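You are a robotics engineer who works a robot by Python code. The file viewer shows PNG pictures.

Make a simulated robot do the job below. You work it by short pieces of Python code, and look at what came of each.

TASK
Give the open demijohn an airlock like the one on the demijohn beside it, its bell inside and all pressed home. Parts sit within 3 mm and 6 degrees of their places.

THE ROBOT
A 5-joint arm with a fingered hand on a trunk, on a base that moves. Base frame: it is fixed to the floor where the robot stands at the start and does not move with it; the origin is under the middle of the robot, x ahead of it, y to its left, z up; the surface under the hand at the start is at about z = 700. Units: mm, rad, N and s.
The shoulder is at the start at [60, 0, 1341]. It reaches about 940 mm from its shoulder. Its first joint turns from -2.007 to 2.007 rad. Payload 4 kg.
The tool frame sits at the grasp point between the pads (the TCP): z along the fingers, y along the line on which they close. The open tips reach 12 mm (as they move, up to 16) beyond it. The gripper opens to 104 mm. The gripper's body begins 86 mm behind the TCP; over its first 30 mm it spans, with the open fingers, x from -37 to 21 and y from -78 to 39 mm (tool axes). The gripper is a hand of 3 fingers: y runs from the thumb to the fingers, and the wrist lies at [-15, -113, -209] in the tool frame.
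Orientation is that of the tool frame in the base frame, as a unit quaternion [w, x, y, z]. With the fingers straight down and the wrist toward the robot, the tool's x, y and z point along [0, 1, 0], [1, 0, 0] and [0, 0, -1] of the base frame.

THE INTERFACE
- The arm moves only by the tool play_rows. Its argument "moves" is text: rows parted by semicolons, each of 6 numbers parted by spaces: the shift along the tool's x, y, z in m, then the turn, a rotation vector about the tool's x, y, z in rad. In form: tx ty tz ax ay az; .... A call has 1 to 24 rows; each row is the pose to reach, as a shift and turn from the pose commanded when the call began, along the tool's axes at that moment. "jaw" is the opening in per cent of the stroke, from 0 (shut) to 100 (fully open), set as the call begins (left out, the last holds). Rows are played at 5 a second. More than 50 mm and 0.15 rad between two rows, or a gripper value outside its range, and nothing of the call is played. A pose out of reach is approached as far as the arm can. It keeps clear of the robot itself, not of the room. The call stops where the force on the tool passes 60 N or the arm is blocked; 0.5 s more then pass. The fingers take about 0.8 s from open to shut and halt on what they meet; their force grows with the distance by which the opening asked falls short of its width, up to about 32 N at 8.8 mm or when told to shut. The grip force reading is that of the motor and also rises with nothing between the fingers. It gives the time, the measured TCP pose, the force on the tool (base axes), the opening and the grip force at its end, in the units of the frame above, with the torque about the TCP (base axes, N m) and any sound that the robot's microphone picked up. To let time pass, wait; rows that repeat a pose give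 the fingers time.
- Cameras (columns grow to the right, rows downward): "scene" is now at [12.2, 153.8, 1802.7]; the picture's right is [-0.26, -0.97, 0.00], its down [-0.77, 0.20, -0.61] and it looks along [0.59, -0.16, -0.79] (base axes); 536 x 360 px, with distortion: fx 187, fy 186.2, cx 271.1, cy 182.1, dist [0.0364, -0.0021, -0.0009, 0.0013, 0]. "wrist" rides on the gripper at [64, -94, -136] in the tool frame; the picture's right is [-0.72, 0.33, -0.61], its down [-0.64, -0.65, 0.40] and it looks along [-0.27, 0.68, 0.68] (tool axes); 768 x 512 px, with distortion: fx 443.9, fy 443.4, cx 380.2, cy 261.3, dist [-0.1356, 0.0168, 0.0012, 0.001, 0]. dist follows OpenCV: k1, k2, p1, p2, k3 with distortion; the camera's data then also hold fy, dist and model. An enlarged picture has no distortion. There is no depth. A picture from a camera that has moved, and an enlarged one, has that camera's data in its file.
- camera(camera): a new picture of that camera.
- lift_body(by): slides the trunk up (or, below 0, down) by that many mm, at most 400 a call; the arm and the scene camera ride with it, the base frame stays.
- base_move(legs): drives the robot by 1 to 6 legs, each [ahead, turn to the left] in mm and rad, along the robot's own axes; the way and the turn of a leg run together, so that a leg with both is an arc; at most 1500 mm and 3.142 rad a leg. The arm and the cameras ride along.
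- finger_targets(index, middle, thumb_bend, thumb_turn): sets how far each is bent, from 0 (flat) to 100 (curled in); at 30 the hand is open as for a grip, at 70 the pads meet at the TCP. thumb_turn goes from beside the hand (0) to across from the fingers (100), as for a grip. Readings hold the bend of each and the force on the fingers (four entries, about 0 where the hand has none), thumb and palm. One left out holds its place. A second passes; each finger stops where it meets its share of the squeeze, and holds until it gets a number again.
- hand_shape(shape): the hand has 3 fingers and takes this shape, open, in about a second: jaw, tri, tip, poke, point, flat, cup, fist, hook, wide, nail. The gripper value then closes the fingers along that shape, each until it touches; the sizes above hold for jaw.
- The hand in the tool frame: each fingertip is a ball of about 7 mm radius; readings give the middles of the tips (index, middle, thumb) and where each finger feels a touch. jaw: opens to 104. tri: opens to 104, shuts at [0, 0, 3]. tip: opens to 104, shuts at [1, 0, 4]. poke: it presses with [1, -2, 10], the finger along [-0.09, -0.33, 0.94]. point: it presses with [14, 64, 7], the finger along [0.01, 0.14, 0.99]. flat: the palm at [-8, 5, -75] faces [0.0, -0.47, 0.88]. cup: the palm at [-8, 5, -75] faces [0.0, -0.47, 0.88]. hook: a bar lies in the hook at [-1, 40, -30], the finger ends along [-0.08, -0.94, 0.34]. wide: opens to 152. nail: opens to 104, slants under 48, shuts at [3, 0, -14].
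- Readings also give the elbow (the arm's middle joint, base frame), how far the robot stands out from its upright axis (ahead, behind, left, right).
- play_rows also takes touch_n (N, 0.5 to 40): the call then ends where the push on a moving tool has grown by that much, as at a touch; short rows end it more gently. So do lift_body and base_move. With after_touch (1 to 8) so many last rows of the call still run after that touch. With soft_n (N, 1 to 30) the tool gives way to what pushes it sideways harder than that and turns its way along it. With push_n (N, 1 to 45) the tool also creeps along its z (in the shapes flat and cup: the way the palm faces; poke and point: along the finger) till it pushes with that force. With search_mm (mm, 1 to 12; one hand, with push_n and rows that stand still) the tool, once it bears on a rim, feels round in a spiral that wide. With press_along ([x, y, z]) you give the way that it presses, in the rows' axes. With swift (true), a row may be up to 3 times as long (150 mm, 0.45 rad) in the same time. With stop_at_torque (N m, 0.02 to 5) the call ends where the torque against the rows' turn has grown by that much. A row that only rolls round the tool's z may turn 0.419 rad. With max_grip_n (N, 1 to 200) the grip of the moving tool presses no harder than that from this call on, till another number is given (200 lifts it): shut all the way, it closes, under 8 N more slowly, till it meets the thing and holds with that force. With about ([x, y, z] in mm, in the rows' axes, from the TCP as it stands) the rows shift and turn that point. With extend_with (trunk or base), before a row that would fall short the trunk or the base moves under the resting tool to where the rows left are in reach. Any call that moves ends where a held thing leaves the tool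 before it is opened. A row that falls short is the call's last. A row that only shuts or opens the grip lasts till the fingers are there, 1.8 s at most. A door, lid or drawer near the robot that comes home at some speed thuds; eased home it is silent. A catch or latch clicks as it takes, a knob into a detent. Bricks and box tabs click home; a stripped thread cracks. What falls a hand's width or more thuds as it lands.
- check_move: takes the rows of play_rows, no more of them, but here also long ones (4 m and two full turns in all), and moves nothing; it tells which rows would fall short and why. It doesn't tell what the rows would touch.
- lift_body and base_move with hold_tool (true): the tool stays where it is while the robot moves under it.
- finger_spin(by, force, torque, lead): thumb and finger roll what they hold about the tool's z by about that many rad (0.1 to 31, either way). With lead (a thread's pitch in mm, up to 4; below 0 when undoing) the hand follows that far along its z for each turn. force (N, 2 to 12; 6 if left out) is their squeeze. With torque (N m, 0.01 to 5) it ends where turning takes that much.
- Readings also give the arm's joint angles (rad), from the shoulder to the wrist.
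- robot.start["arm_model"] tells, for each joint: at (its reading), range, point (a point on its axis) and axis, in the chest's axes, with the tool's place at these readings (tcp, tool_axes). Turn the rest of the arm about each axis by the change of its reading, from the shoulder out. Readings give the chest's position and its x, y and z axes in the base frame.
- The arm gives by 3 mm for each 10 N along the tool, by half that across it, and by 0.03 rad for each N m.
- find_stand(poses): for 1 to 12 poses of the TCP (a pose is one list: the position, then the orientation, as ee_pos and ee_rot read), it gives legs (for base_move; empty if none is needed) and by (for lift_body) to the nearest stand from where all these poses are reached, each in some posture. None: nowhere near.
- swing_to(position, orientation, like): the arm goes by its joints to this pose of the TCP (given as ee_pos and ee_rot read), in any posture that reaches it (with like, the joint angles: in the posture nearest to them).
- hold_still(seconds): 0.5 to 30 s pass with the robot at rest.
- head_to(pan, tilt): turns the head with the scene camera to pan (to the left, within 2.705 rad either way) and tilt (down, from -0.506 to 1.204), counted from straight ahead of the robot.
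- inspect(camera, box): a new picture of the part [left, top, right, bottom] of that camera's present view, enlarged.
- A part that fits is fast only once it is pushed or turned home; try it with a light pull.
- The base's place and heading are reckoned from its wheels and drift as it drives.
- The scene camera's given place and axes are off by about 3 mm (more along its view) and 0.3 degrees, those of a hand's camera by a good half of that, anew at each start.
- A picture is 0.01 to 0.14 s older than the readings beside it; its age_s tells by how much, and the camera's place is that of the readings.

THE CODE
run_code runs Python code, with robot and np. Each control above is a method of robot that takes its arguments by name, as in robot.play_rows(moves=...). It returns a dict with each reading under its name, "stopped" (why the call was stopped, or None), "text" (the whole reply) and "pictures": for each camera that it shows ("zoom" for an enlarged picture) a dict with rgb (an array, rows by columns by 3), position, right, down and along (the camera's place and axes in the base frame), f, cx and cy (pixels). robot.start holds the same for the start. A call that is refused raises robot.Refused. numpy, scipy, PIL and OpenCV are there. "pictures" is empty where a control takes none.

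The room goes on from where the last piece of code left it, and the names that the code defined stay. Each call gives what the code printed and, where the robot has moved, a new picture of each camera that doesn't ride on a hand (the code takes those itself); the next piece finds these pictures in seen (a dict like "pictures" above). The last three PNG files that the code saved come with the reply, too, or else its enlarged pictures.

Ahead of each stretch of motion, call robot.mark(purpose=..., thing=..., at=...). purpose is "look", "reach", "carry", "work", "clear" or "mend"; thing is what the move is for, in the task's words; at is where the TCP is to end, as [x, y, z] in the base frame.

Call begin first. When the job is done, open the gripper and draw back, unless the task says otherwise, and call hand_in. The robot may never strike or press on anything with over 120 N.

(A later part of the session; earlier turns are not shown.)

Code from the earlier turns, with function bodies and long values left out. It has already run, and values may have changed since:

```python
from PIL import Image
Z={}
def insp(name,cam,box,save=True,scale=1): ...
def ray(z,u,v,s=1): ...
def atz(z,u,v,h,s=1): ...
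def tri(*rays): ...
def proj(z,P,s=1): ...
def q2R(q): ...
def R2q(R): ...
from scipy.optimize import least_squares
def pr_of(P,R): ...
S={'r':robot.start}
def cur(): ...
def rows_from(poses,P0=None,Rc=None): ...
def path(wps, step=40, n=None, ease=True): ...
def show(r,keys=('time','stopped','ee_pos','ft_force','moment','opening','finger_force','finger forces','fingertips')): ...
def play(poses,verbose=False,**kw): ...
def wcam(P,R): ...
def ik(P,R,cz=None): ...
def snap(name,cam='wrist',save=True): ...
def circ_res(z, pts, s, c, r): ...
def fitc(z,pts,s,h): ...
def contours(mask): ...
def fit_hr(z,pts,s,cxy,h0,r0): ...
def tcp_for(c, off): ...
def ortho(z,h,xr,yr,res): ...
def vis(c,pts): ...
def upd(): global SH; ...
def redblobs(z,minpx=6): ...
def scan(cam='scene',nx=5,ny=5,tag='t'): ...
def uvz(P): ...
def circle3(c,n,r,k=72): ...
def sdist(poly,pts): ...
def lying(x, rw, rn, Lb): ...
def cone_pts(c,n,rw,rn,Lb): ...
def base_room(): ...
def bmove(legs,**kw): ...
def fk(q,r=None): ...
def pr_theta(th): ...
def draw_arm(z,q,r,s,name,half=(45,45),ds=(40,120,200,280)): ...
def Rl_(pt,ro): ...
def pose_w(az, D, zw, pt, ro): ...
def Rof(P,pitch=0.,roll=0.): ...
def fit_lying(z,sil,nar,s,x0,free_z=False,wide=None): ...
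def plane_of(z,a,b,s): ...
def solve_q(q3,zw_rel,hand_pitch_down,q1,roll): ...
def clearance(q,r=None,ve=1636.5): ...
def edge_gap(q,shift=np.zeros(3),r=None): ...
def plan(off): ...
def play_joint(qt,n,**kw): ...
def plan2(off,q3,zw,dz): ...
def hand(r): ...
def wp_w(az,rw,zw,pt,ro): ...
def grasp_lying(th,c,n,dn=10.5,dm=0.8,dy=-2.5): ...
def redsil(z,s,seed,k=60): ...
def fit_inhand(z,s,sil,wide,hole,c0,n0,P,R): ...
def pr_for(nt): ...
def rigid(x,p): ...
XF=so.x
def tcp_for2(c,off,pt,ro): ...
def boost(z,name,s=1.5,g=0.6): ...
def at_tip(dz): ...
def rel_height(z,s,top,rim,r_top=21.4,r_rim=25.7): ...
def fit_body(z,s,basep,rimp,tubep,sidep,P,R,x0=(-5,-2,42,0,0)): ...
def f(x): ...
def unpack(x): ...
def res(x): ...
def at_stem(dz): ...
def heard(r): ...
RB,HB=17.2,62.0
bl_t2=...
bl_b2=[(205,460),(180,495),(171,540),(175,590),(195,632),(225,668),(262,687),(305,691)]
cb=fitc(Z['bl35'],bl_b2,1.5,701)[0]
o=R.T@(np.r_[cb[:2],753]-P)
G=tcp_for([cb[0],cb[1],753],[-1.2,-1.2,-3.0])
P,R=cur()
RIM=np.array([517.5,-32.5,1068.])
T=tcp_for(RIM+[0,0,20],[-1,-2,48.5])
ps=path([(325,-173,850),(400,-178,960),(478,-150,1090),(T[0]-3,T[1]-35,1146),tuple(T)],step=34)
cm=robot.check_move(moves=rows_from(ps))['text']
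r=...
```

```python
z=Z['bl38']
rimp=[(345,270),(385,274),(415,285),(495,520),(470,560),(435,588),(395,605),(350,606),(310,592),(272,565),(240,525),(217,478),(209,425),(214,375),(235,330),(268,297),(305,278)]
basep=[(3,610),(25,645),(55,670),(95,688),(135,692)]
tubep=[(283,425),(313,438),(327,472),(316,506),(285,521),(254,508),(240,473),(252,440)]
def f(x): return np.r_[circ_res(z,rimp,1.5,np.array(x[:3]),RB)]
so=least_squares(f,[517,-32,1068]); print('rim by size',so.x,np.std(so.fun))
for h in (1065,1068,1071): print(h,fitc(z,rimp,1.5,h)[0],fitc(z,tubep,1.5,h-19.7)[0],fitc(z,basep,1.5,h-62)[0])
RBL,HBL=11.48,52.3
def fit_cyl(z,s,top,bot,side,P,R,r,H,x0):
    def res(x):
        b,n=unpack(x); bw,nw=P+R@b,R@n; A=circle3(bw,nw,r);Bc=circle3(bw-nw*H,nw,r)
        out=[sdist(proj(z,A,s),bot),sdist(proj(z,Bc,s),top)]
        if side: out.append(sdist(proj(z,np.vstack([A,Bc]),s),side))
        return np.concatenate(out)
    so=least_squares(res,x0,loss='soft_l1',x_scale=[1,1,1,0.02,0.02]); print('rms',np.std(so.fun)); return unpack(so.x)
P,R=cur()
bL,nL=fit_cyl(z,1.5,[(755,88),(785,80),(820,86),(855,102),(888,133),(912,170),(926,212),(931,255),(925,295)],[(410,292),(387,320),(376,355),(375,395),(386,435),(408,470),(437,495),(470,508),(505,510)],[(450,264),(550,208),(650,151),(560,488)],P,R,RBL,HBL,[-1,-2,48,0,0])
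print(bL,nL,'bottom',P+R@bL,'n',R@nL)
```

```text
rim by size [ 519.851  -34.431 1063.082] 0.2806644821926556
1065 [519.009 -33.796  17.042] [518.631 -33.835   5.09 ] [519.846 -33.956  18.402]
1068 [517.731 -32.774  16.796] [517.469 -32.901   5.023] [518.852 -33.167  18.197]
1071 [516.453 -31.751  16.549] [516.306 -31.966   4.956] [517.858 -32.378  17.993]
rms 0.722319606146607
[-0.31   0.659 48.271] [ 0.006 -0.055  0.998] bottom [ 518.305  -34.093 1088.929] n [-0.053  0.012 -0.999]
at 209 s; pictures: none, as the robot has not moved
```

```python
RIM=np.array([518.2,-33.2,1067.])
ptB,roB=pr_for(nL); print(ptB,roB)
def at_bell(dz,k=1):
    p=tcp_for2(RIM+[0,0,dz],bL,ptB*k,roB*k); return p,Rof(p,ptB*k,roB*k)
r=play([at_bell(14,0.5),at_bell(6,0.9),at_bell(3)]); upd(); P,R=cur(); e=P+R@bL-RIM; print('bottom',e)
if np.linalg.norm(e[:2])<2:
    r=play([at_bell(d) for d in (-2,-7,-12,-17,-22,-27,-31,-34)],touch_n=2.5); upd(); P,R=cur(); e=P+R@bL-RIM; print('bottom',e,heard(r))
z=insp('bl39','wrist',[220,290,440,450],scale=1.5)
```

```text
-0.05490607021503849 -0.009781018765414554
time=210.5; stopped=None; ee_pos=[515.6, -31.7, 1117.2]; ft_force=[-0.6, -0.3, -0.5]; moment=[0.01, 0.03, -0.02]; opening=15.1; finger_force=7.3; finger forces=[4.0, 2.3, 0.0, 0.0, 6.0, 0.0]; fingertips=[[6.7, 15.1, 4.1], [-10.8, 12.5, 4.5], [0.7, -16.1, 2.8]]
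  tool z [ 0.058 -0.012 -0.998] y [ 0.996 -0.06   0.058] chest z 1341.0
bottom [0.819 0.588 2.053]
time=212.5; stopped=None; ee_pos=[517.2, -32.6, 1080.7]; ft_force=[0.4, 0.1, -0.2]; moment=[0.01, -0.02, 0.0]; opening=15.1; finger_force=7.1; finger forces=[4.1, 2.3, 0.1, 0.1, 6.0, 0.0]; fingertips=[[6.7, 15.1, 4.1], [-10.8, 12.5, 4.5], [0.7, -16.1, 2.8]]
  tool z [ 0.048 -0.01  -0.999] y [ 0.997 -0.061  0.048] chest z 1341.0
bottom [  1.945  -0.229 -34.48 ] []
bl39 (512, 768, 3) {'position': array([ 421.4,   38.6, 1212. ]), 'right': array([ 0.253, -0.731,  0.634]), 'down': array([-0.67 , -0.605, -0.43 ]), 'along': array([ 0.698, -0.316, -0.643]), 'f': np.float64(1347.8), 'cx': np.float64(545.4), 'cy': np.float64(-87.5), 'age_s': np.float64(0.034)}
at 213 s; pictures: scene, bl39.png
```

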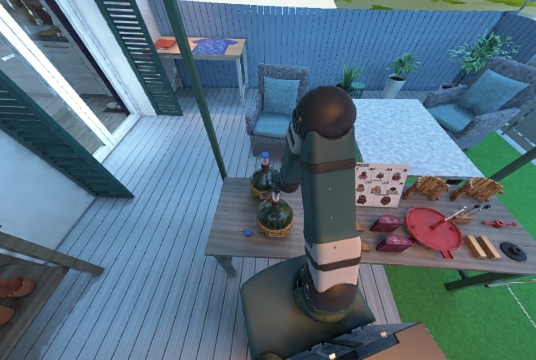

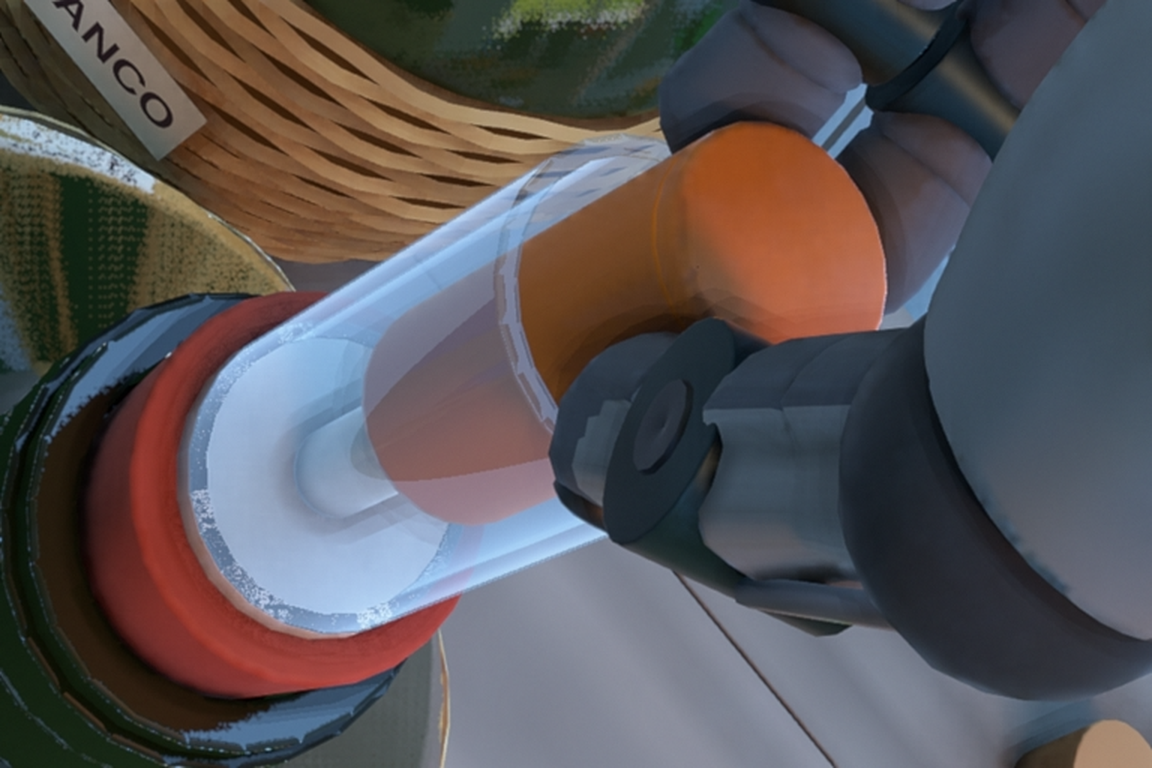

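```python
print(cur())
print(S['r']['text'])
snap('w_b0','wrist',True)
insp('w_b0z','wrist',[220,290,440,450],4)
```

```text
(array([ 517.2,  -32.6, 1080.7]), array([[ 0.061,  0.997,  0.048],
       [ 0.998, -0.061, -0.01 ],
       [-0.007,  0.048, -0.999]]))
time: 212.5
ee_pos: [517.2, -32.6, 1080.7]
ee_rot: [0.02, 0.728, 0.685, 0.014]
ft_force: [0.4, 0.1, -0.2]
moment: [0.01, -0.02, 0.0]
opening: 15.1
finger_force: 7.1
shape: jaw
bend: [64.0, 66.0, 63.0, 100.0]
finger forces: [4.1, 2.3, 0.1, 0.1, 6.0, 0.0]
fingertips: [[6.7, 15.1, 4.1], [-10.8, 12.5, 4.5], [0.7, -16.1, 2.8]]
touch: [[5.2, 10.0, 2.7], [-7.2, 8.4, 4.7], [2.1, -10.6, 3.2]]
joint angles: [0.103, 0.51, 0.0, 2.377, 0.0, -0.438, -0.012]
elbow: [267.6, -29.9, 1619.8]
joints allow a turn about the tool's z of: [0.0, 0.0]
trunk travel left (down, up): [-854.0, 136.0]
robot x, y, heading: [9.1, -18.7, 0.032]
stands out: [556.0, 286.0, 326.0, 326.0]
chest position: [9.1, -17.4, 1341.0]
chest axes: [[0.9995, 0.0326, -0.0001], [-0.0326, 0.9995, -0.0001], [0.0001, 0.0001, 1.0]]
head pan, tilt: [-0.298, 0.902]
stops so far: 1
w_b0z (512, 768, 3) {'position': array([ 421.4,   38.6, 1212. ]), 'right': array([ 0.253, -0.731,  0.634]), 'down': array([-0.67 , -0.605, -0.43 ]), 'along': array([ 0.698, -0.316, -0.643]), 'f': np.float64(1347.8), 'cx': np.float64(545.4), 'cy': np.float64(-87.5), 'age_s': np.float64(0.034)}
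at 213 s; pictures: w_b0.png, w_b0z.png
```

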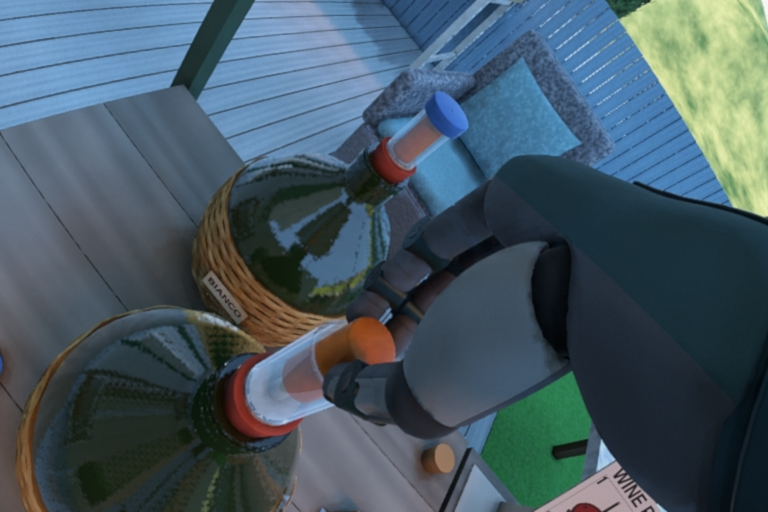

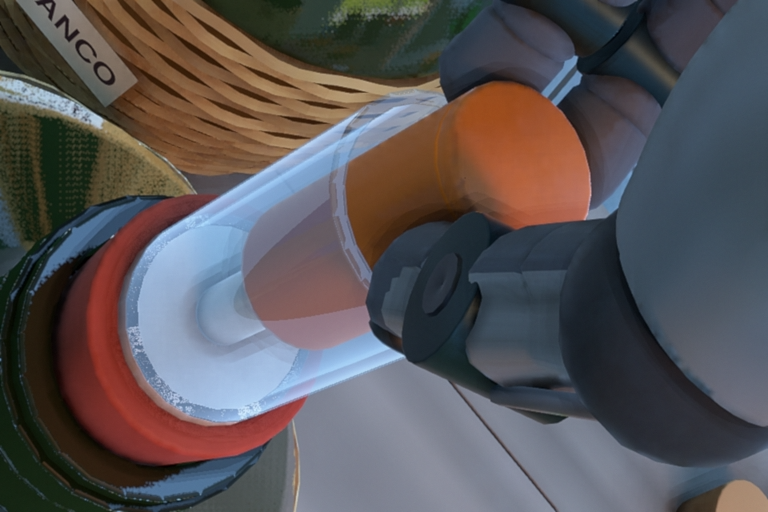

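```python
P,R=cur()
robot.mark(purpose='clear',thing='bell',at=[float(P[0]),float(P[1]),float(P[2]+2)])
r=robot.play_rows(moves='0 0 -0.0015 0 0 0; 0 0 -0.002 0 0 0; 0 0 -0.002 0 0 0',jaw=30); S['r']=r
show(r); print(heard(r))
snap('w_b1','wrist',True)
insp('w_b1z','wrist',[220,290,440,450])
```

```text
time=213.5; stopped=None; ee_pos=[516.3, -31.7, 1083.3]; ft_force=[-0.4, 0.3, 0.6]; moment=[0.0, -0.03, 0.0]; opening=30.1; finger_force=0.0; finger forces=[0.0, 0.0, 0.0, 0.0, 0.0, 0.1]; fingertips=[[6.3, 23.3, 3.6], [-11.2, 22.9, 3.9], [-1.0, -24.3, 2.6]]
  tool z [ 0.046 -0.011 -0.999] y [ 0.997 -0.061  0.047] chest z 1341.0
[]
w_b1z (512, 768, 3) {'position': array([ 420.5,   38.1, 1213.2]), 'right': array([ 0.254, -0.732,  0.632]), 'down': array([-0.671, -0.604, -0.429]), 'along': array([ 0.696, -0.315, -0.645]), 'f': np.float64(1347.8), 'cx': np.float64(545.4), 'cy': np.float64(-87.5), 'age_s': np.float64(0.037)}
at 214 s; pictures: scene, w_b1.png, w_b1z.png
```

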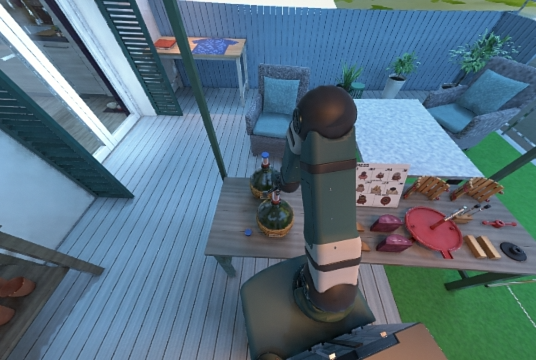

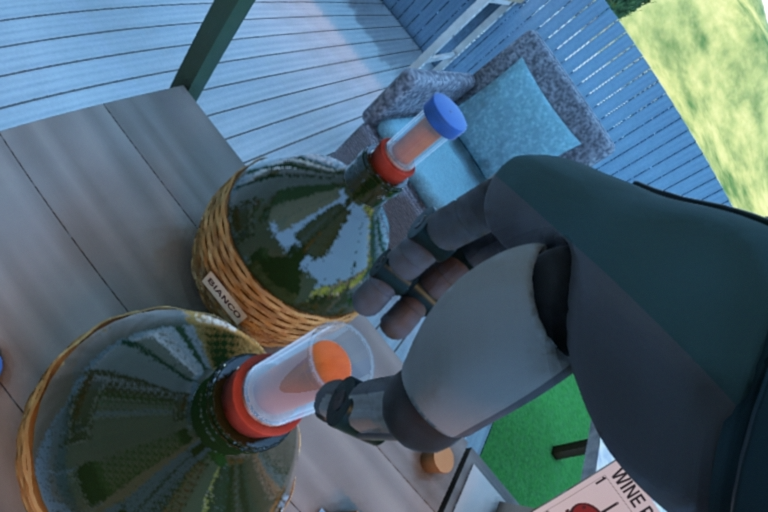

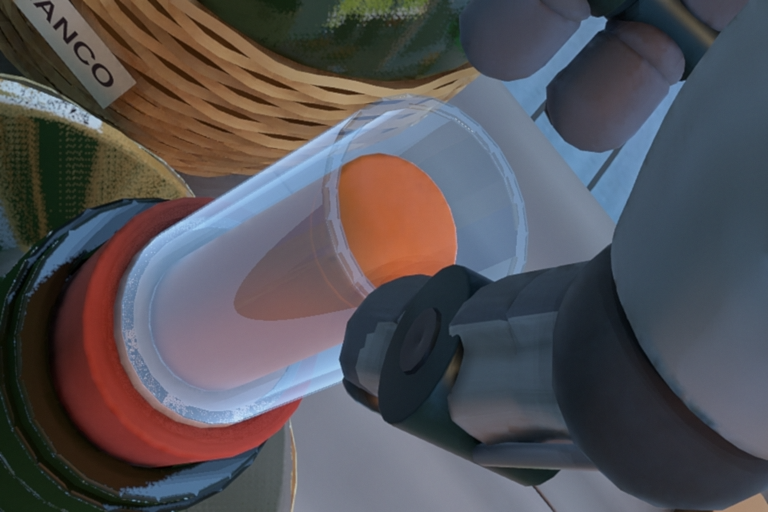

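```python
z=Z['w_b1z']
rim=[(410,96),(440,100),(470,117),(500,150),(520,190),(527,230),(524,265),(380,101),(350,118),(330,150),(323,190),(328,230),(342,268),(357,292)]
bell=[(380,154),(405,158),(430,177),(450,207),(457,240),(455,260),(355,159),(343,172)]
print('rim',fitc(z,rim,1,1067), fit_hr(z,rim,1,RIM[:2],1067,17.2))
for h in (1056,1058,1060,1062): print(h,fitc(z,bell,1,h))
print(rigid(XF,[522.3,154.8]))
zs=snap('s_b1','scene',False)
print(proj(zs,[[507,145,714],[507,145,701]]))
insp('s_b1z','scene',[226,213,286,253])
insp('s_b1z2','scene',[240,145,330,205])
```

```text
rim (array([517.298, -33.201,  16.935]), 0.13076627637764807) (array([1066.181,   16.865]), np.float64(0.33416039263622893))
1056 (array([518.719, -34.048,  11.139]), 0.10520823638222188)
1058 (array([517.47 , -33.13 ,  10.997]), 0.10386482862083117)
1060 (array([516.22 , -32.212,  10.855]), 0.10252170214215726)
1062 (array([514.97 , -31.294,  10.714]), 0.10117884903831127)
[506.776 145.177]
[[248.129 232.039]
 [248.33  232.903]]
s_b1z (357, 536, 3) {'position': array([  16.1,  133.3, 1803.7]), 'right': array([-0.263, -0.965,  0.   ]), 'down': array([-0.757,  0.206, -0.62 ]), 'along': array([ 0.598, -0.163, -0.784]), 'f': np.float64(1673.9), 'cx': np.float64(402.8), 'cy': np.float64(-277.4), 'age_s': np.float64(0.026)}
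s_b1z2 (357, 536, 3) {'position': array([  16.1,  133.3, 1803.7]), 'right': array([-0.263, -0.965,  0.   ]), 'down': array([-0.757,  0.206, -0.62 ]), 'along': array([ 0.598, -0.163, -0.784]), 'f': np.float64(1110.0), 'cx': np.float64(186.2), 'cy': np.float64(220.6), 'age_s': np.float64(0.026)}
at 214 s; pictures: s_b1z.png, s_b1z2.png
```

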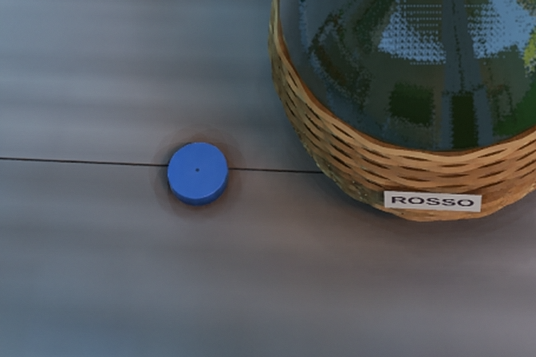

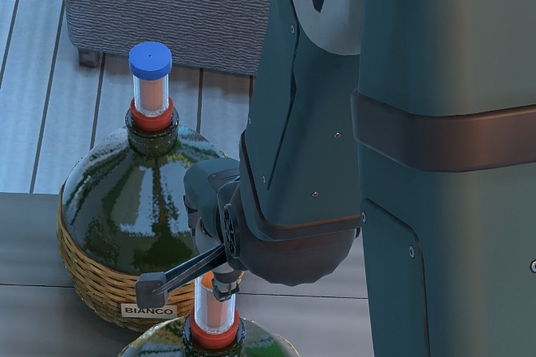

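```python
print(atz(Z['s_b1z'],198,170,714))
print(atz(Z['s_b1z2'],151,56,1070))
upd()
for zz in (1083,1000,900,800,770,713):
    P=np.array([504,141,zz]); print(zz,ik(P,Rof(P)))
# hand extents in the base frame when over the cap
P=np.array([504,141,713.]);Rr=Rof(P)
for nm,p in dict(cam=[64,-94,-136],b1=[-37,-78,-86],b2=[-37,39,-86],b3=[-37,-78,-116],b4=[-37,39,-116],wr=[-15,-113,-209],f=[-28,74,0],t=[-28,-68,0]).items():
    w=P+Rr@np.array(p); print(nm,w,'dist to axis',np.linalg.norm(w[:2]-[517,-33]))
print(Rr)
```

```text
[507.349 144.566 714.   ]
[ 777.922  -39.872 1070.   ]
1083 (array([ 0.52 ,  2.3  , -0.324]), np.float64(352.0445923493669))
1000 (array([ 0.78 ,  2.23 , -0.515]), np.float64(372.70443383790314))
900 (array([ 1.091,  2.07 , -0.665]), np.float64(418.62703568024835))
800 (array([ 1.389,  1.835, -0.728]), np.float64(481.23652708666236))
770 (array([ 1.476,  1.75 , -0.73 ]), np.float64(502.384907219984))
713 (array([ 1.645,  1.565, -0.714]), np.float64(544.8608950938137))
cam [394.872 172.984 849.   ] dist to axis 239.4677533369414
b1 [441.162  81.802 799.   ] dist to axis 137.5894996345403
b2 [552.49 117.79 799.  ] dist to axis 154.90984596071868
b3 [441.162  81.802 829.   ] dist to axis 137.5894996345403
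b4 [552.49 117.79 829.  ] dist to axis 154.90984596071868
wr [401.092  91.97  922.   ] dist to axis 170.44682462132354
f [583.025 137.119 713.   ] dist to axis 182.48211731638628
t [447.909  93.442 713.   ] dist to axis 144.08682781885398
[[-0.308  0.952  0.   ]
 [ 0.952  0.308  0.   ]
 [ 0.     0.    -1.   ]]
at 214 s; pictures: none, as the robot has not moved
```

```python
robot.mark(purpose='reach',thing='airlock cap',at=[504,141,714])
r=play(path([(516,-26,1098,-0.04,0)],n=1)) if False else None
ps=path([(516,-28,1096,-0.04,0),(513,30,1100,-0.02,0),(507,115,1030,0,0),(504,141,880,0,0),(504,141,768,0,0)],step=38)
print(len(ps)); 
for p,_ in ps: print(p.round(1),end=' ')
print()
print(robot.check_move(moves=rows_from(ps))['text'])
```

```text
14
[ 515.8  -24.5 1097. ] [ 514.    11.1 1099.7] [ 512.    46.5 1096.9] [ 509.9   77.1 1078.6] [ 508.1  101.8 1052.7] [ 506.7  118.2 1021. ] [505.6 128.  986.4] [504.8 134.9 951.1] [504.2 139.4 915.4] [504.  141.  879.5] [504.  141.  843.5] [504.  141.  807.6] [504.  141.  780.6] [504. 141. 768.] 
every row is in reach
fingertips at the last pose, as now bent (base frame): [[525.0, 155.0, 765.0], [530.0, 139.0, 765.0], [482.0, 134.0, 766.0]]
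at 214 s; pictures: scene
```

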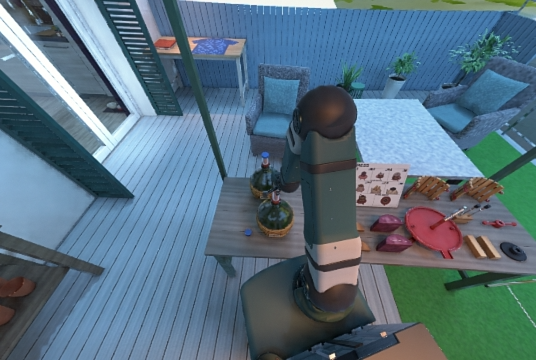

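```python
r=play(ps,jaw=60); print(heard(r))
snap('w_c0','wrist',True)
P,R=cur()
print(proj(Z['w_c0'],[[504,141,714]]))
u,v=proj(Z['w_c0'],[[504,141,708]])[0]
insp('w_c0z','wrist',[int(u-75),int(v-50),int(u+75),int(v+50)])
```

```text
time=216.8; stopped=None; ee_pos=[503.7, 139.9, 769.6]; ft_force=[-0.8, 0.1, 0.6]; moment=[0.0, 0.01, 0.04]; opening=61.5; finger_force=0.0; finger forces=[0.1, 0.0, 0.0, 0.0, 0.0, 0.0]; fingertips=[[6.4, 38.1, 3.7], [-11.2, 37.7, 4.6], [-0.4, -39.0, 3.1]]
  tool z [ 0.003 -0.002 -1.   ] y [0.951 0.309 0.002] chest z 1341.0
[]
[[292.836 381.037]]
w_c0z (512, 768, 3) {'position': array([395.5, 173. , 904.9]), 'right': array([ 0.528, -0.582,  0.618]), 'down': array([-0.421, -0.812, -0.405]), 'along': array([ 0.737, -0.046, -0.674]), 'f': np.float64(2120.6), 'cx': np.float64(846.8), 'cy': np.float64(-344.2), 'age_s': np.float64(0.031)}
at 217 s; pictures: scene, w_c0.png, w_c0z.png
```

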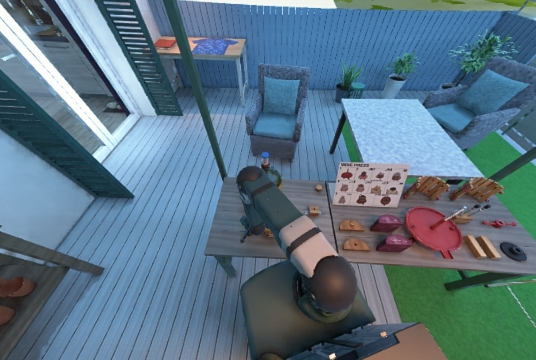

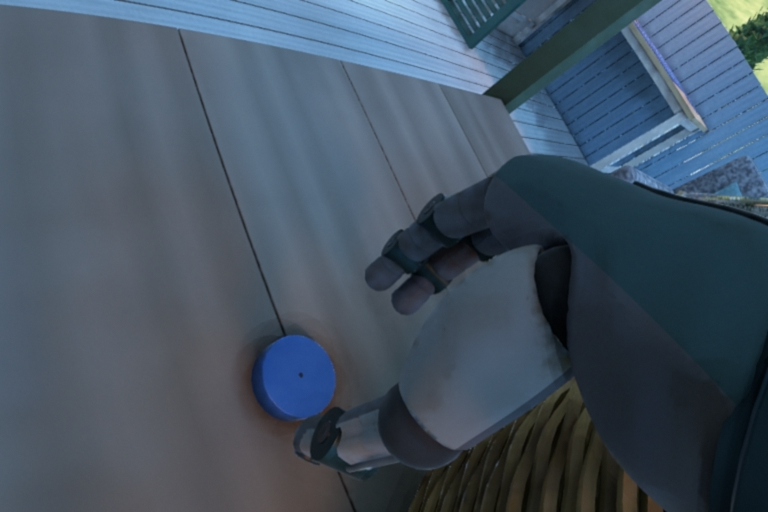

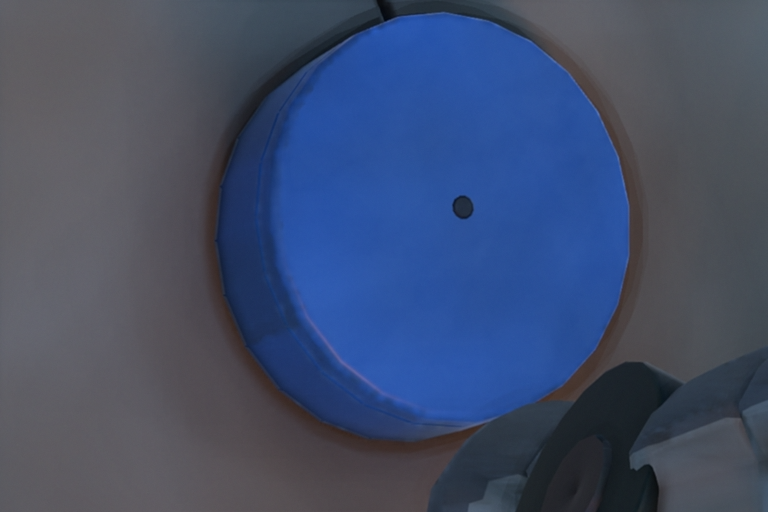

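```python
z=Z['w_c0z']
top=[(397,16),(444,13),(489,21),(532,41),(570,73),(600,114),(620,159),(629,208),(629,256),(618,303),(597,348),(565,384),(520,407)]
bot=[(233,144),(219,190),(217,241),(226,295),(246,346),(278,388),(318,420),(362,437),(408,441)]
for hb in (699,700,701,702,703): print('bot',hb,fitc(z,bot,1,hb))
for h in (711,712,713,714,715,716): print('top',h,fitc(z,top,1,h), atz(z,462.5,207,h))
```

```text
bot 699 (array([510.999, 140.073,  20.996]), 0.09765158823969267)
bot 700 (array([510.438, 140.233,  20.894]), 0.09717710092969378)
bot 701 (array([509.877, 140.393,  20.792]), 0.09670261870095435)
bot 702 (array([509.316, 140.553,  20.69 ]), 0.09622814111075667)
bot 703 (array([508.755, 140.712,  20.588]), 0.09575366903008097)
top 711 (array([511.074, 140.035,  20.673]), 0.09776996846592674) [511.277 139.985 711.   ]
top 712 (array([510.478, 140.205,  20.566]), 0.09726529629837732) [510.68  140.155 712.   ]
top 713 (array([509.882, 140.375,  20.459]), 0.09676063345985762) [510.083 140.326 713.   ]
top 714 (array([509.286, 140.545,  20.353]), 0.09625597983627504) [509.485 140.496 714.   ]
top 715 (array([508.69 , 140.715,  20.246]), 0.09575133537908544) [508.888 140.666 715.   ]
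top 716 (array([508.094, 140.885,  20.139]), 0.09524670000655791) [508.291 140.836 716.   ]
at 217 s; pictures: none, as the robot has not moved
```

```python
c=np.array([509.5,140.5,720.])
Pt=tcp_for(c,[-1.2,-1.5,0]); print(Pt)
robot.mark(purpose='reach',thing='airlock cap',at=[float(Pt[0]),float(Pt[1]),713.5])
ps=[(np.array([x,y,zz]),Rof([x,y,zz])) for x,y,zz in [(507.5,140.8,755),(Pt[0]-0.5,Pt[1],736),(Pt[0],Pt[1],724),(Pt[0],Pt[1],719)]]
r=play(ps,jaw=56,max_grip_n=7); print(heard(r))
snap('w_c1','wrist',True)
insp('w_c1z','wrist',[270,270,450,390])
```

```text
[510.561 142.101 720.   ]
time=218.0; stopped=None; ee_pos=[510.8, 144.4, 718.5]; ft_force=[-0.2, -0.4, 0.0]; moment=[0.01, -0.01, 0.02]; opening=58.5; finger_force=0.0; finger forces=[0.1, 0.0, 0.0, 0.0, 0.0, 0.0]; fingertips=[[6.0, 36.1, 3.5], [-11.3, 36.7, 4.3], [0.2, -37.0, 2.9]]
  tool z [ 0.006  0.008 -1.   ] y [0.953 0.302 0.008] chest z 1341.0
[]
w_c1z (512, 768, 3) {'position': array([403.8, 175.9, 854.2]), 'right': array([ 0.524, -0.593,  0.612]), 'down': array([-0.429, -0.804, -0.412]), 'along': array([ 0.736, -0.046, -0.675]), 'f': np.float64(1852.4), 'cx': np.float64(471.1), 'cy': np.float64(-36.3), 'age_s': np.float64(0.035)}
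at 218 s; pictures: scene, w_c1.png, w_c1z.png
```

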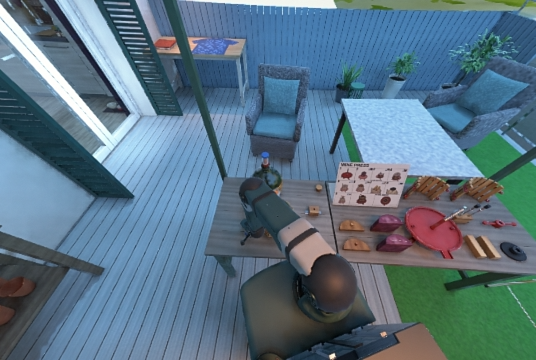

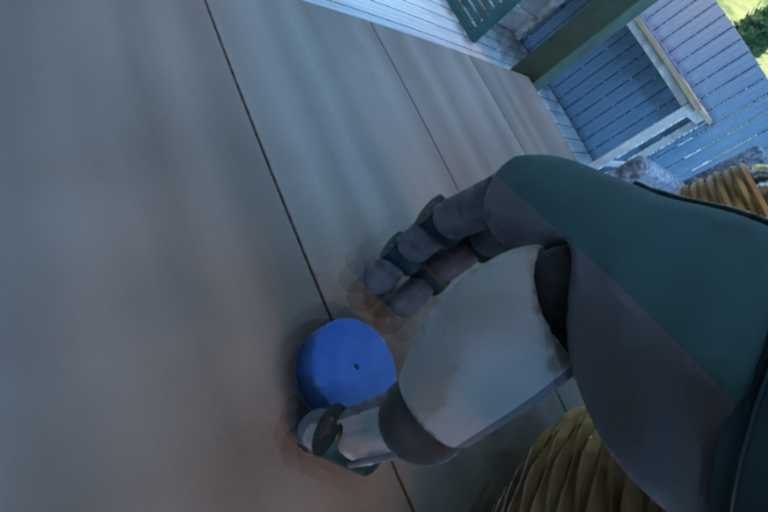

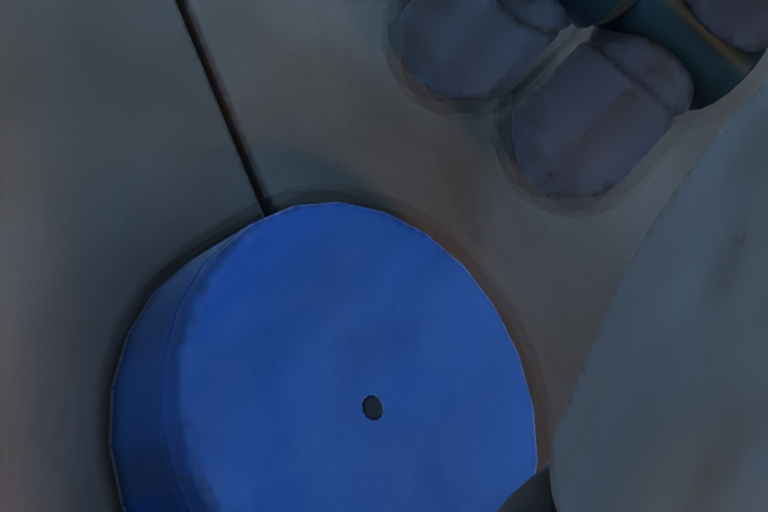

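```python
z=Z['w_c1z']; P,R=cur()
top1=[(289,207),(337,202),(385,212),(429,235),(467,268),(497,309),(520,356),(533,406),(537,457)]
bot1=[(151,295),(127,337),(113,388),(111,446),(121,508)]
for h in (711,712,713,714,715,716):
    q=atz(z,372.5,407.5,h); print(h,fitc(z,top1,1,h)[0],q,'tool',R.T@(q-P))
o0,d0=ray(Z['w_c0z'],462.5,207); o1,d1=ray(z,372.5,407.5)
A=np.stack([d0,-d1],1); t=np.linalg.lstsq(A,o1-o0,rcond=None)[0]; print(o0+d0*t[0],o1+d1*t[1])
```

```text
711 [511.044 139.263  20.733] [511.325 139.112 711.   ] tool [-5.244 -1.156  7.46 ]
712 [510.295 139.519  20.588] [510.574 139.369 712.   ] tool [-4.767 -1.786  6.458]
713 [509.546 139.775  20.443] [509.823 139.626 713.   ] tool [-4.289 -2.417  5.455]
714 [508.797 140.031  20.299] [509.072 139.882 714.   ] tool [-3.812 -3.047  4.453]
715 [508.048 140.287  20.154] [508.321 140.139 715.   ] tool [-3.334 -3.677  3.451]
716 [507.299 140.543  20.009] [507.57  140.396 716.   ] tool [-2.857 -4.307  2.449]
[509.409 140.518 714.128] [509.054 139.889 714.024]
at 218 s; pictures: none, as the robot has not moved
```

```python
c=np.array([509.4,139.8,714.])
Pt=tcp_for(c,[-1.3,-1.5,0]); print(Pt)
ps=[(np.array([x,y,zz]),Rof([x,y,zz])) for x,y,zz in [(Pt[0],Pt[1],715.5),(Pt[0],Pt[1],713.6),(Pt[0],Pt[1],712.8)]]
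r=play(ps,touch_n=2.5); print(heard(r)); hand(r)
P,R=cur(); print('cap in tool',R.T@(np.array([509.4,139.8,713.3])-P))
z=insp('w_c2z','wrist',[270,270,450,390])
```

```text
[510.433 141.495 714.   ]
time=218.9; stopped=None; ee_pos=[512.3, 142.1, 712.3]; ft_force=[-0.1, 0.0, 0.6]; moment=[-0.01, -0.02, 0.01]; opening=58.5; finger_force=0.1; finger forces=[0.0, 0.0, 0.0, 0.1, 0.1, 0.0]; fingertips=[[6.0, 36.1, 3.5], [-11.3, 36.7, 4.3], [0.2, -37.0, 2.9]]
  tool z [-0.007 -0.002 -1.   ] y [ 0.952  0.306 -0.007] chest z 1341.0
[]
{'time': 218.9, 'bend': [47.0, 47.0, 47.0, 100.0], 'finger forces': [0.0, 0.0, 0.0, 0.1, 0.1, 0.0], 'fingertips': [[6.0, 36.1, 3.5], [-11.3, 36.7, 4.3], [0.2, -37.0, 2.9]], 'touch': None, 'finger_force': 0.1, 'opening': 58.5}
cap in tool [-1.303 -3.472 -0.975]
w_c2z (512, 768, 3) {'position': array([404.3, 174. , 848.6]), 'right': array([ 0.533, -0.584,  0.613]), 'down': array([-0.427, -0.811, -0.401]), 'along': array([ 0.731, -0.048, -0.681]), 'f': np.float64(1852.4), 'cx': np.float64(471.1), 'cy': np.float64(-36.3), 'age_s': np.float64(0.054)}
at 219 s; pictures: scene, w_c2z.png
```

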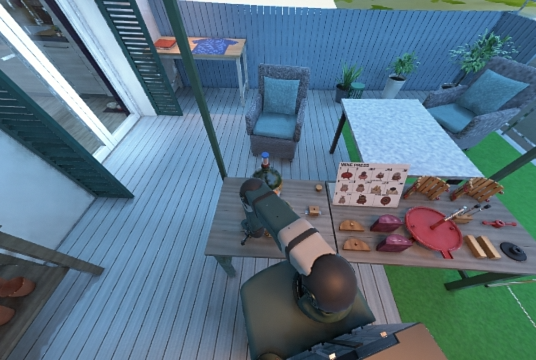

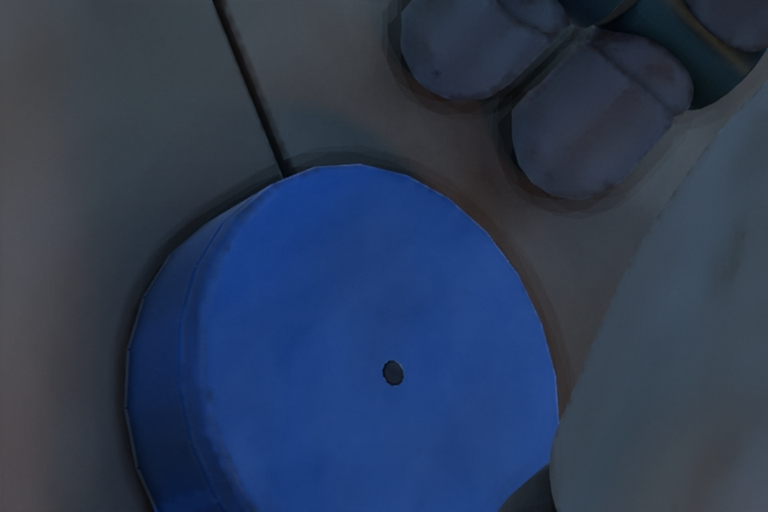

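```python
r=robot.play_rows(moves='0 0 0 0 0 0',jaw=0,max_grip_n=7); S['r']=r; show(r); hand(r); print(heard(r))
z=insp('w_c3z','wrist',[270,300,450,420])
```

```text
time=220.4; stopped=None; ee_pos=[512.2, 142.0, 712.3]; ft_force=[-0.4, 0.5, -0.7]; moment=[0.0, 0.0, -0.02]; opening=34.8; finger_force=5.2; finger forces=[2.8, 1.5, 0.1, 0.0, 4.2, 0.0]; fingertips=[[6.3, 23.7, 4.3], [-11.3, 23.3, 4.2], [0.2, -26.7, 3.2]]
  tool z [-0.007 -0.002 -1.   ] y [ 0.952  0.306 -0.007] chest z 1341.0
{'time': 220.4, 'bend': [57.0, 58.0, 56.0, 100.0], 'finger forces': [2.8, 1.5, 0.1, 0.0, 4.2, 0.0], 'fingertips': [[6.3, 23.7, 4.3], [-11.3, 23.3, 4.2], [0.2, -26.7, 3.2]], 'touch': [[5.0, 18.8, 3.7], [-9.1, 18.4, 3.6], [0.3, -21.0, 1.7]], 'finger_force': 5.2, 'opening': 34.8}
[]
w_c3z (512, 768, 3) {'position': array([404.2, 174. , 848.6]), 'right': array([ 0.533, -0.584,  0.613]), 'down': array([-0.427, -0.81 , -0.401]), 'along': array([ 0.731, -0.048, -0.681]), 'f': np.float64(1829.9), 'cx': np.float64(470.7), 'cy': np.float64(-159.9), 'age_s': np.float64(0.026)}
at 220 s; pictures: scene, w_c3z.png
```

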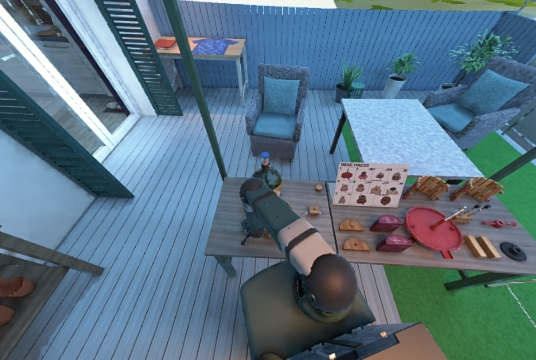

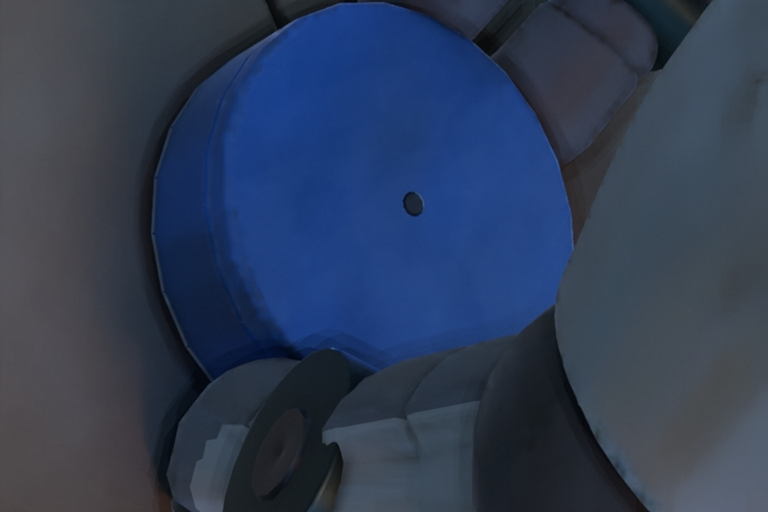

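```python
Pt=tcp_for([517.5,-33.2,1095.],[-1.5,-0.8,0]); print(Pt)
robot.mark(purpose='carry',thing='airlock cap',at=[float(Pt[0]),float(Pt[1]),1074.])
P,R=cur()
lead=[(P+[0,0,3],R),(P+[0,0,12],R)]
ps=path([(512,142,760,0,0),(512,141,900,0,0),(513,118,1040,0,0),(515,45,1103,0,0),(517,-10,1102,0,0),(Pt[0],Pt[1],Pt[2],0,0)],step=36)
ps=lead+[(ps[0][0]+[0,0,12],ps[0][1])]+ps[1:]
for p,_ in ps: print(p.round(1),end=' ')
print(len(ps))
r=play(ps); hand(r); print(heard(r))
snap('w_c4','wrist',True)
z=insp('w_c4z','wrist',[230,290,440,450])
```

```text
[ 518.403  -31.759 1095.   ]
[512.2 142.  715.3] [512.2 142.  724.3] [512.1 142.  740.6] [512.  142.  761.2] [512.  141.9 793.8] [512.  141.8 826.4] [512.  141.5 859.1] [512.  141.1 891.7] [512.  140.  924.3] [512.2 136.7 956.8] [512.4 131.5 989. ] [ 512.8  124.1 1020.7] [ 513.2  112.7 1051.2] [ 513.7   92.7 1076.9] [ 514.4   66.9 1096.7] [ 515.3   35.4 1103. ] [ 516.4    2.8 1102.4] [ 517.7  -21.2 1099.4] [ 518.4  -31.8 1095. ] 19
time=224.7; stopped=None; ee_pos=[518.1, -33.0, 1095.4]; ft_force=[0.3, -1.0, -0.2]; moment=[-0.01, 0.05, 0.0]; opening=32.9; finger_force=7.0; finger forces=[4.0, 2.3, 0.0, 0.0, 5.8, 0.1]; fingertips=[[5.5, 22.5, 3.8], [-11.0, 22.4, 4.8], [0.2, -26.7, 3.2]]
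  tool z [ 0.001 -0.001 -1.   ] y [ 0.998 -0.069  0.001] chest z 1341.0
{'time': 224.7, 'bend': [58.0, 58.0, 56.0, 100.0], 'finger forces': [4.0, 2.3, 0.0, 0.0, 5.8, 0.1], 'fingertips': [[5.5, 22.5, 3.8], [-11.0, 22.4, 4.8], [0.2, -26.7, 3.2]], 'touch': [[5.1, 19.0, 3.1], [-8.2, 18.5, 2.7], [0.7, -21.7, 1.5]], 'finger_force': 7.0, 'opening': 32.9}
[]
w_c4z (512, 768, 3) {'position': array([ 430.2,   39.5, 1230.8]), 'right': array([ 0.276, -0.741,  0.612]), 'down': array([-0.695, -0.594, -0.406]), 'along': array([ 0.664, -0.314, -0.679]), 'f': np.float64(1351.8), 'cx': np.float64(529.3), 'cy': np.float64(-87.9), 'age_s': np.float64(0.04)}
at 225 s; pictures: scene, w_c4.png, w_c4z.png
```

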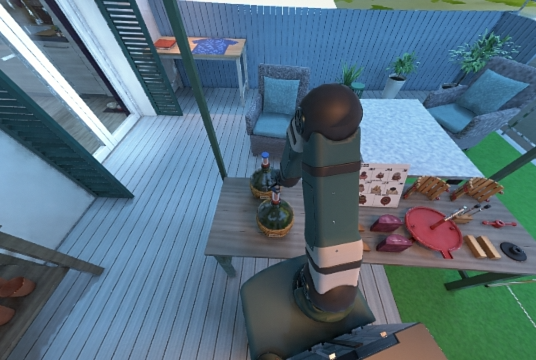

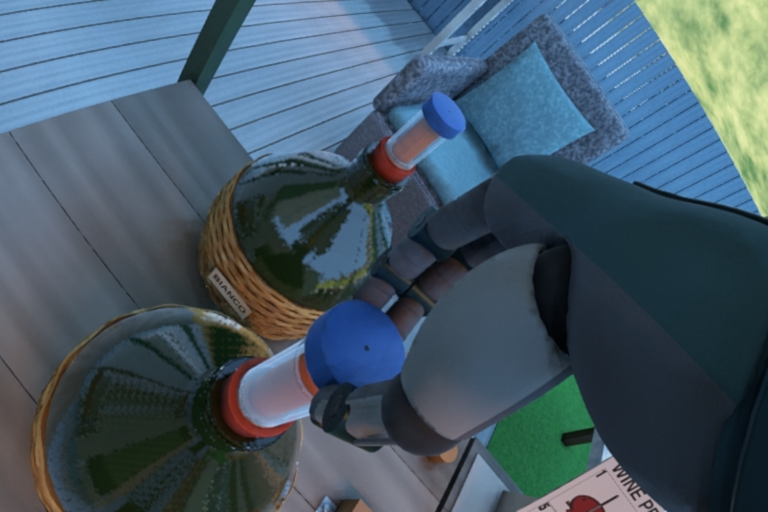

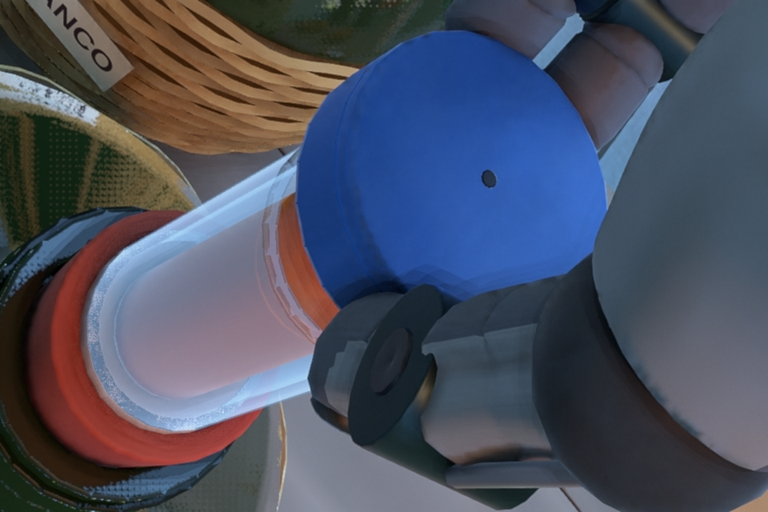

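```python
z=insp('w_c5z','wrist',[270,290,435,400],True,1)
Image.fromarray(np.clip((z['rgb']/255.)**0.7*255,0,255).astype('uint8')).resize((1536,1024),Image.LANCZOS).save('w_c5z.png')
```

```text
w_c5z (512, 768, 3) {'position': array([ 430.2,   39.5, 1230.8]), 'right': array([ 0.276, -0.741,  0.612]), 'down': array([-0.695, -0.594, -0.406]), 'along': array([ 0.664, -0.314, -0.679]), 'f': np.float64(2011.0), 'cx': np.float64(513.3), 'cy': np.float64(-130.6), 'age_s': np.float64(0.04)}
at 225 s; pictures: w_c5z.png
```

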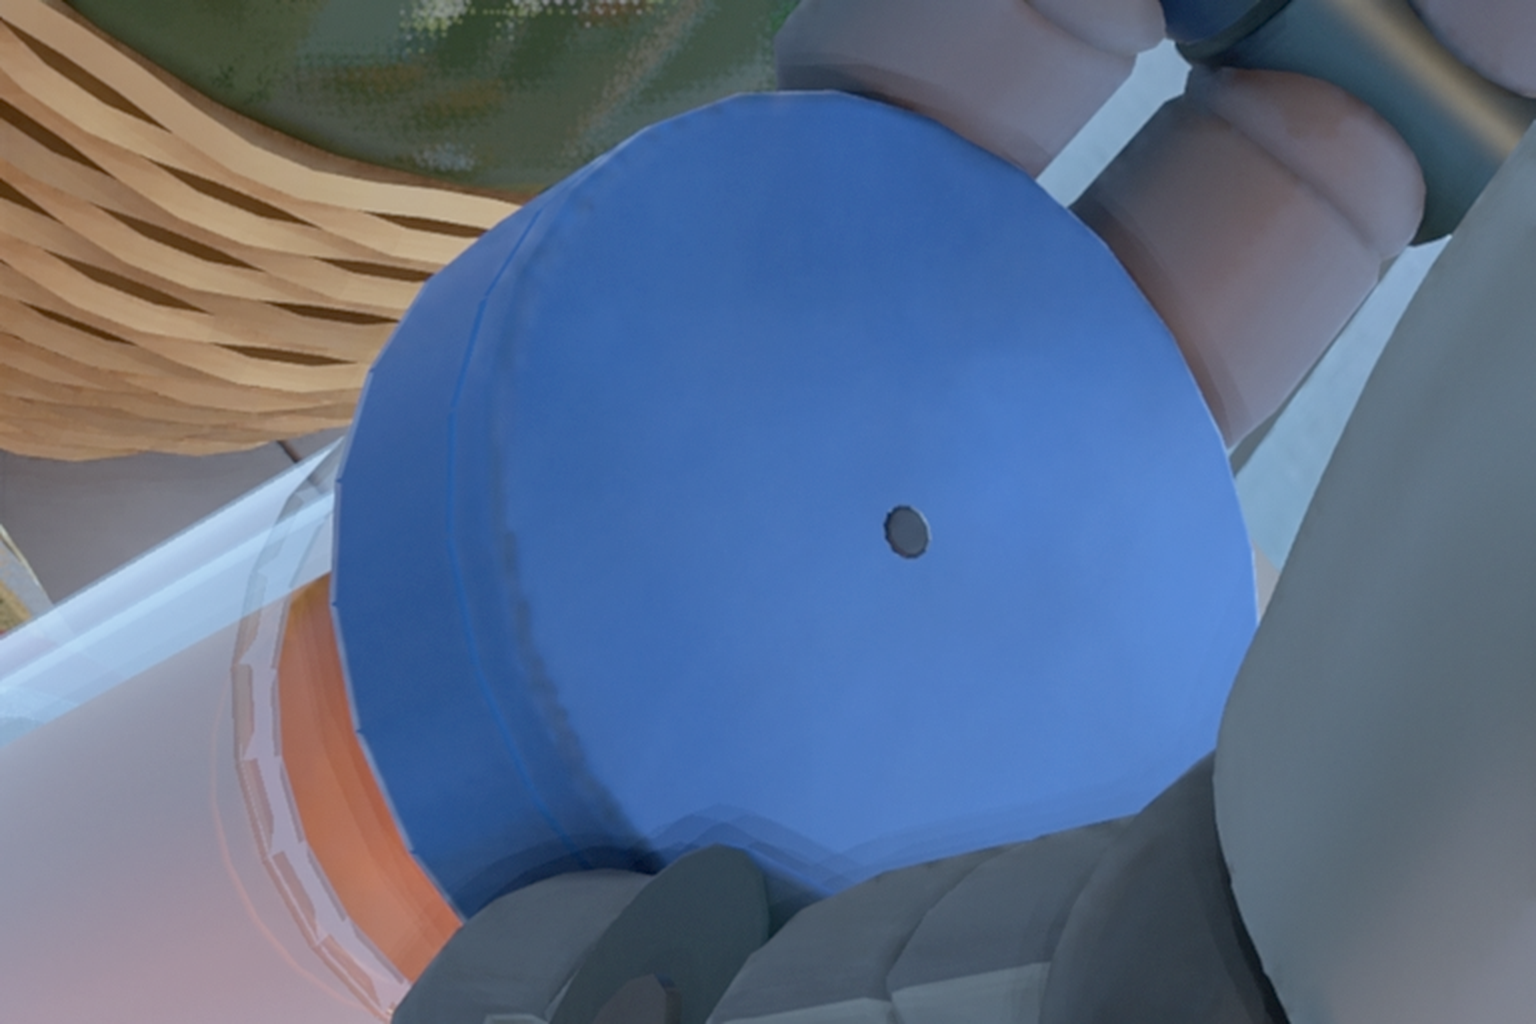

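```python
def fit_cap(z,s,top,bot,hole,P,R,x0=(-1.5,-1,11,0,0)):
    def un(x):
        n=np.array([x[3],x[4],1.]); return np.array(x[:3]),n/np.linalg.norm(n)
    def res(x):
        b,n=un(x); bw,nw=P+R@b,R@n
        A=circle3(bw,nw,20.79); Bc=circle3(bw-nw*12,nw,20.46)
        return np.r_[sdist(proj(z,A,s),bot),sdist(proj(z,Bc,s),top),2*(proj(z,bw-nw*12.33,s)[0]-hole)]
    so=least_squares(res,x0,x_scale=[1,1,1,.02,.02]); print('rms',np.std(so.fun)); return un(so.x)
P,R=cur(); z=Z['w_c5z']
top5=[(645,128),(737,94),(836,92),(934,122),(1026,172),(1104,243),(1172,331),(1223,436),(1252,547)]
bot5=[(428,279),(370,371),(336,482),(334,604),(357,732),(412,852)]
b,n=fit_cap(z,2,top5,bot5,np.array([906.5,531.5]),P,R); print('bottom (tool)',b,'axis',n,'tilt',np.degrees(np.arccos(n[2])))
print('bottom (base)',P+R@b,'axis',R@n)
# check on the table pictures
P0=np.array([503.7,139.9,769.6])
print(fit_cap(Z['w_c0z'],1,top,bot,np.array([462.5,207]),np.array([509.9,140.4,712.]),np.diag([1,-1,-1.])))
rim5=[(290,490),(258,560),(237,630),(231,700),(240,790),(268,870),(310,940),(370,1010)]
print('rim',fitc(z,rim5,2,1067))
def fit_fixr(z,pts,s,r,h):
    so=least_squares(lambda x:circ_res(z,pts,s,np.array([x[0],x[1],h]),r),[517,-33]); return so.x,np.std(so.fun)
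print(fit_fixr(z,rim5,2,17.1,1067))
```

```text
rms 1.4979373262269065
bottom (tool) [ 2.338  0.518 10.187] axis [-0.015 -0.031  0.999] tilt 1.9473034533512192
bottom (base) [ 518.793  -30.718 1085.21 ] axis [-0.03  -0.014 -0.999]
rms 0.9124234819671279
(array([-0.13 , -0.006, 10.821]), array([-0.003,  0.001,  1.   ]))
rim (array([519.104, -31.947,  16.966]), 0.07364361446901753)
(array([519.192, -32.07 ]), np.float64(0.07541344323927487))
at 225 s; pictures: none, as the robot has not moved
```

```python
def tool_ray(z,u,v,s=1):
    # in the tool frame from nominal mount
    x=((u+0.5)/s-0.5-z['cx'])/z['f'];y=((v+0.5)/s-0.5-z['cy'])/z['f']
    zz=Z['w_c5z'];P,R=cur()
    d=R.T@(np.array(zz['right'])*x+np.array(zz['down'])*y+np.array(zz['along'])); o=R.T@(np.array(zz['position'])-P)
    return o,d/np.linalg.norm(d)
for nm,u,v,s in [('w_c2z',393,372.5,1),('w_c3z',413,203,1),('w_c4z',489,178.5,1),('w_c5z',906.5,531.5,2)]:
    o,d=tool_ray(Z[nm],u,v,s); print(nm,o,[ (o+d*(h-o[2])/d[2]).round(2) for h in (-3,-1,1)])
```

```text
w_c2z [  66.052  -92.513 -135.626] [array([ 3.2, -4.9, -3. ]), array([ 2.25, -3.58, -1.  ]), array([ 1.3 , -2.26,  1.  ])]
w_c3z [  66.052  -92.513 -135.626] [array([ 3.08, -0.07, -3.  ]), array([ 2.13,  1.32, -1.  ]), array([1.18, 2.71, 1.  ])]
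w_c4z [  66.052  -92.513 -135.626] [array([ 2.87,  0.34, -3.  ]), array([ 1.92,  1.74, -1.  ]), array([0.97, 3.15, 1.  ])]
w_c5z [  66.052  -92.513 -135.626] [array([ 2.91,  0.34, -3.  ]), array([ 1.96,  1.74, -1.  ]), array([1.01, 3.14, 1.  ])]
at 225 s; pictures: none, as the robot has not moved
```

```python
def big(name,cam,box,g=0.75):
    z=insp(name,cam,box,False)
    im=Image.fromarray(np.clip((z['rgb']/255.)**g*255,0,255).astype('uint8'))
    im.resize((im.width*2,im.height*2),Image.LANCZOS).save(name+'.png'); return z
big('w_c6r','wrist',[335,85,515,205])
big('w_c6b','wrist',[185,330,365,450])
```

```text
w_c6r (512, 768, 3) {'position': array([ 430.2,   39.5, 1230.8]), 'right': array([ 0.276, -0.741,  0.612]), 'down': array([-0.695, -0.594, -0.406]), 'along': array([ 0.664, -0.314, -0.679]), 'f': np.float64(1795.0), 'cx': np.float64(195.3), 'cy': np.float64(740.8), 'age_s': np.float64(0.04)}
w_c6b (512, 768, 3) {'position': array([ 430.2,   39.5, 1230.8]), 'right': array([ 0.276, -0.741,  0.612]), 'down': array([-0.695, -0.594, -0.406]), 'along': array([ 0.664, -0.314, -0.679]), 'f': np.float64(1743.6), 'cx': np.float64(819.3), 'cy': np.float64(-271.1), 'age_s': np.float64(0.04)}
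at 225 s; pictures: w_c6r.png, w_c6b.png
```

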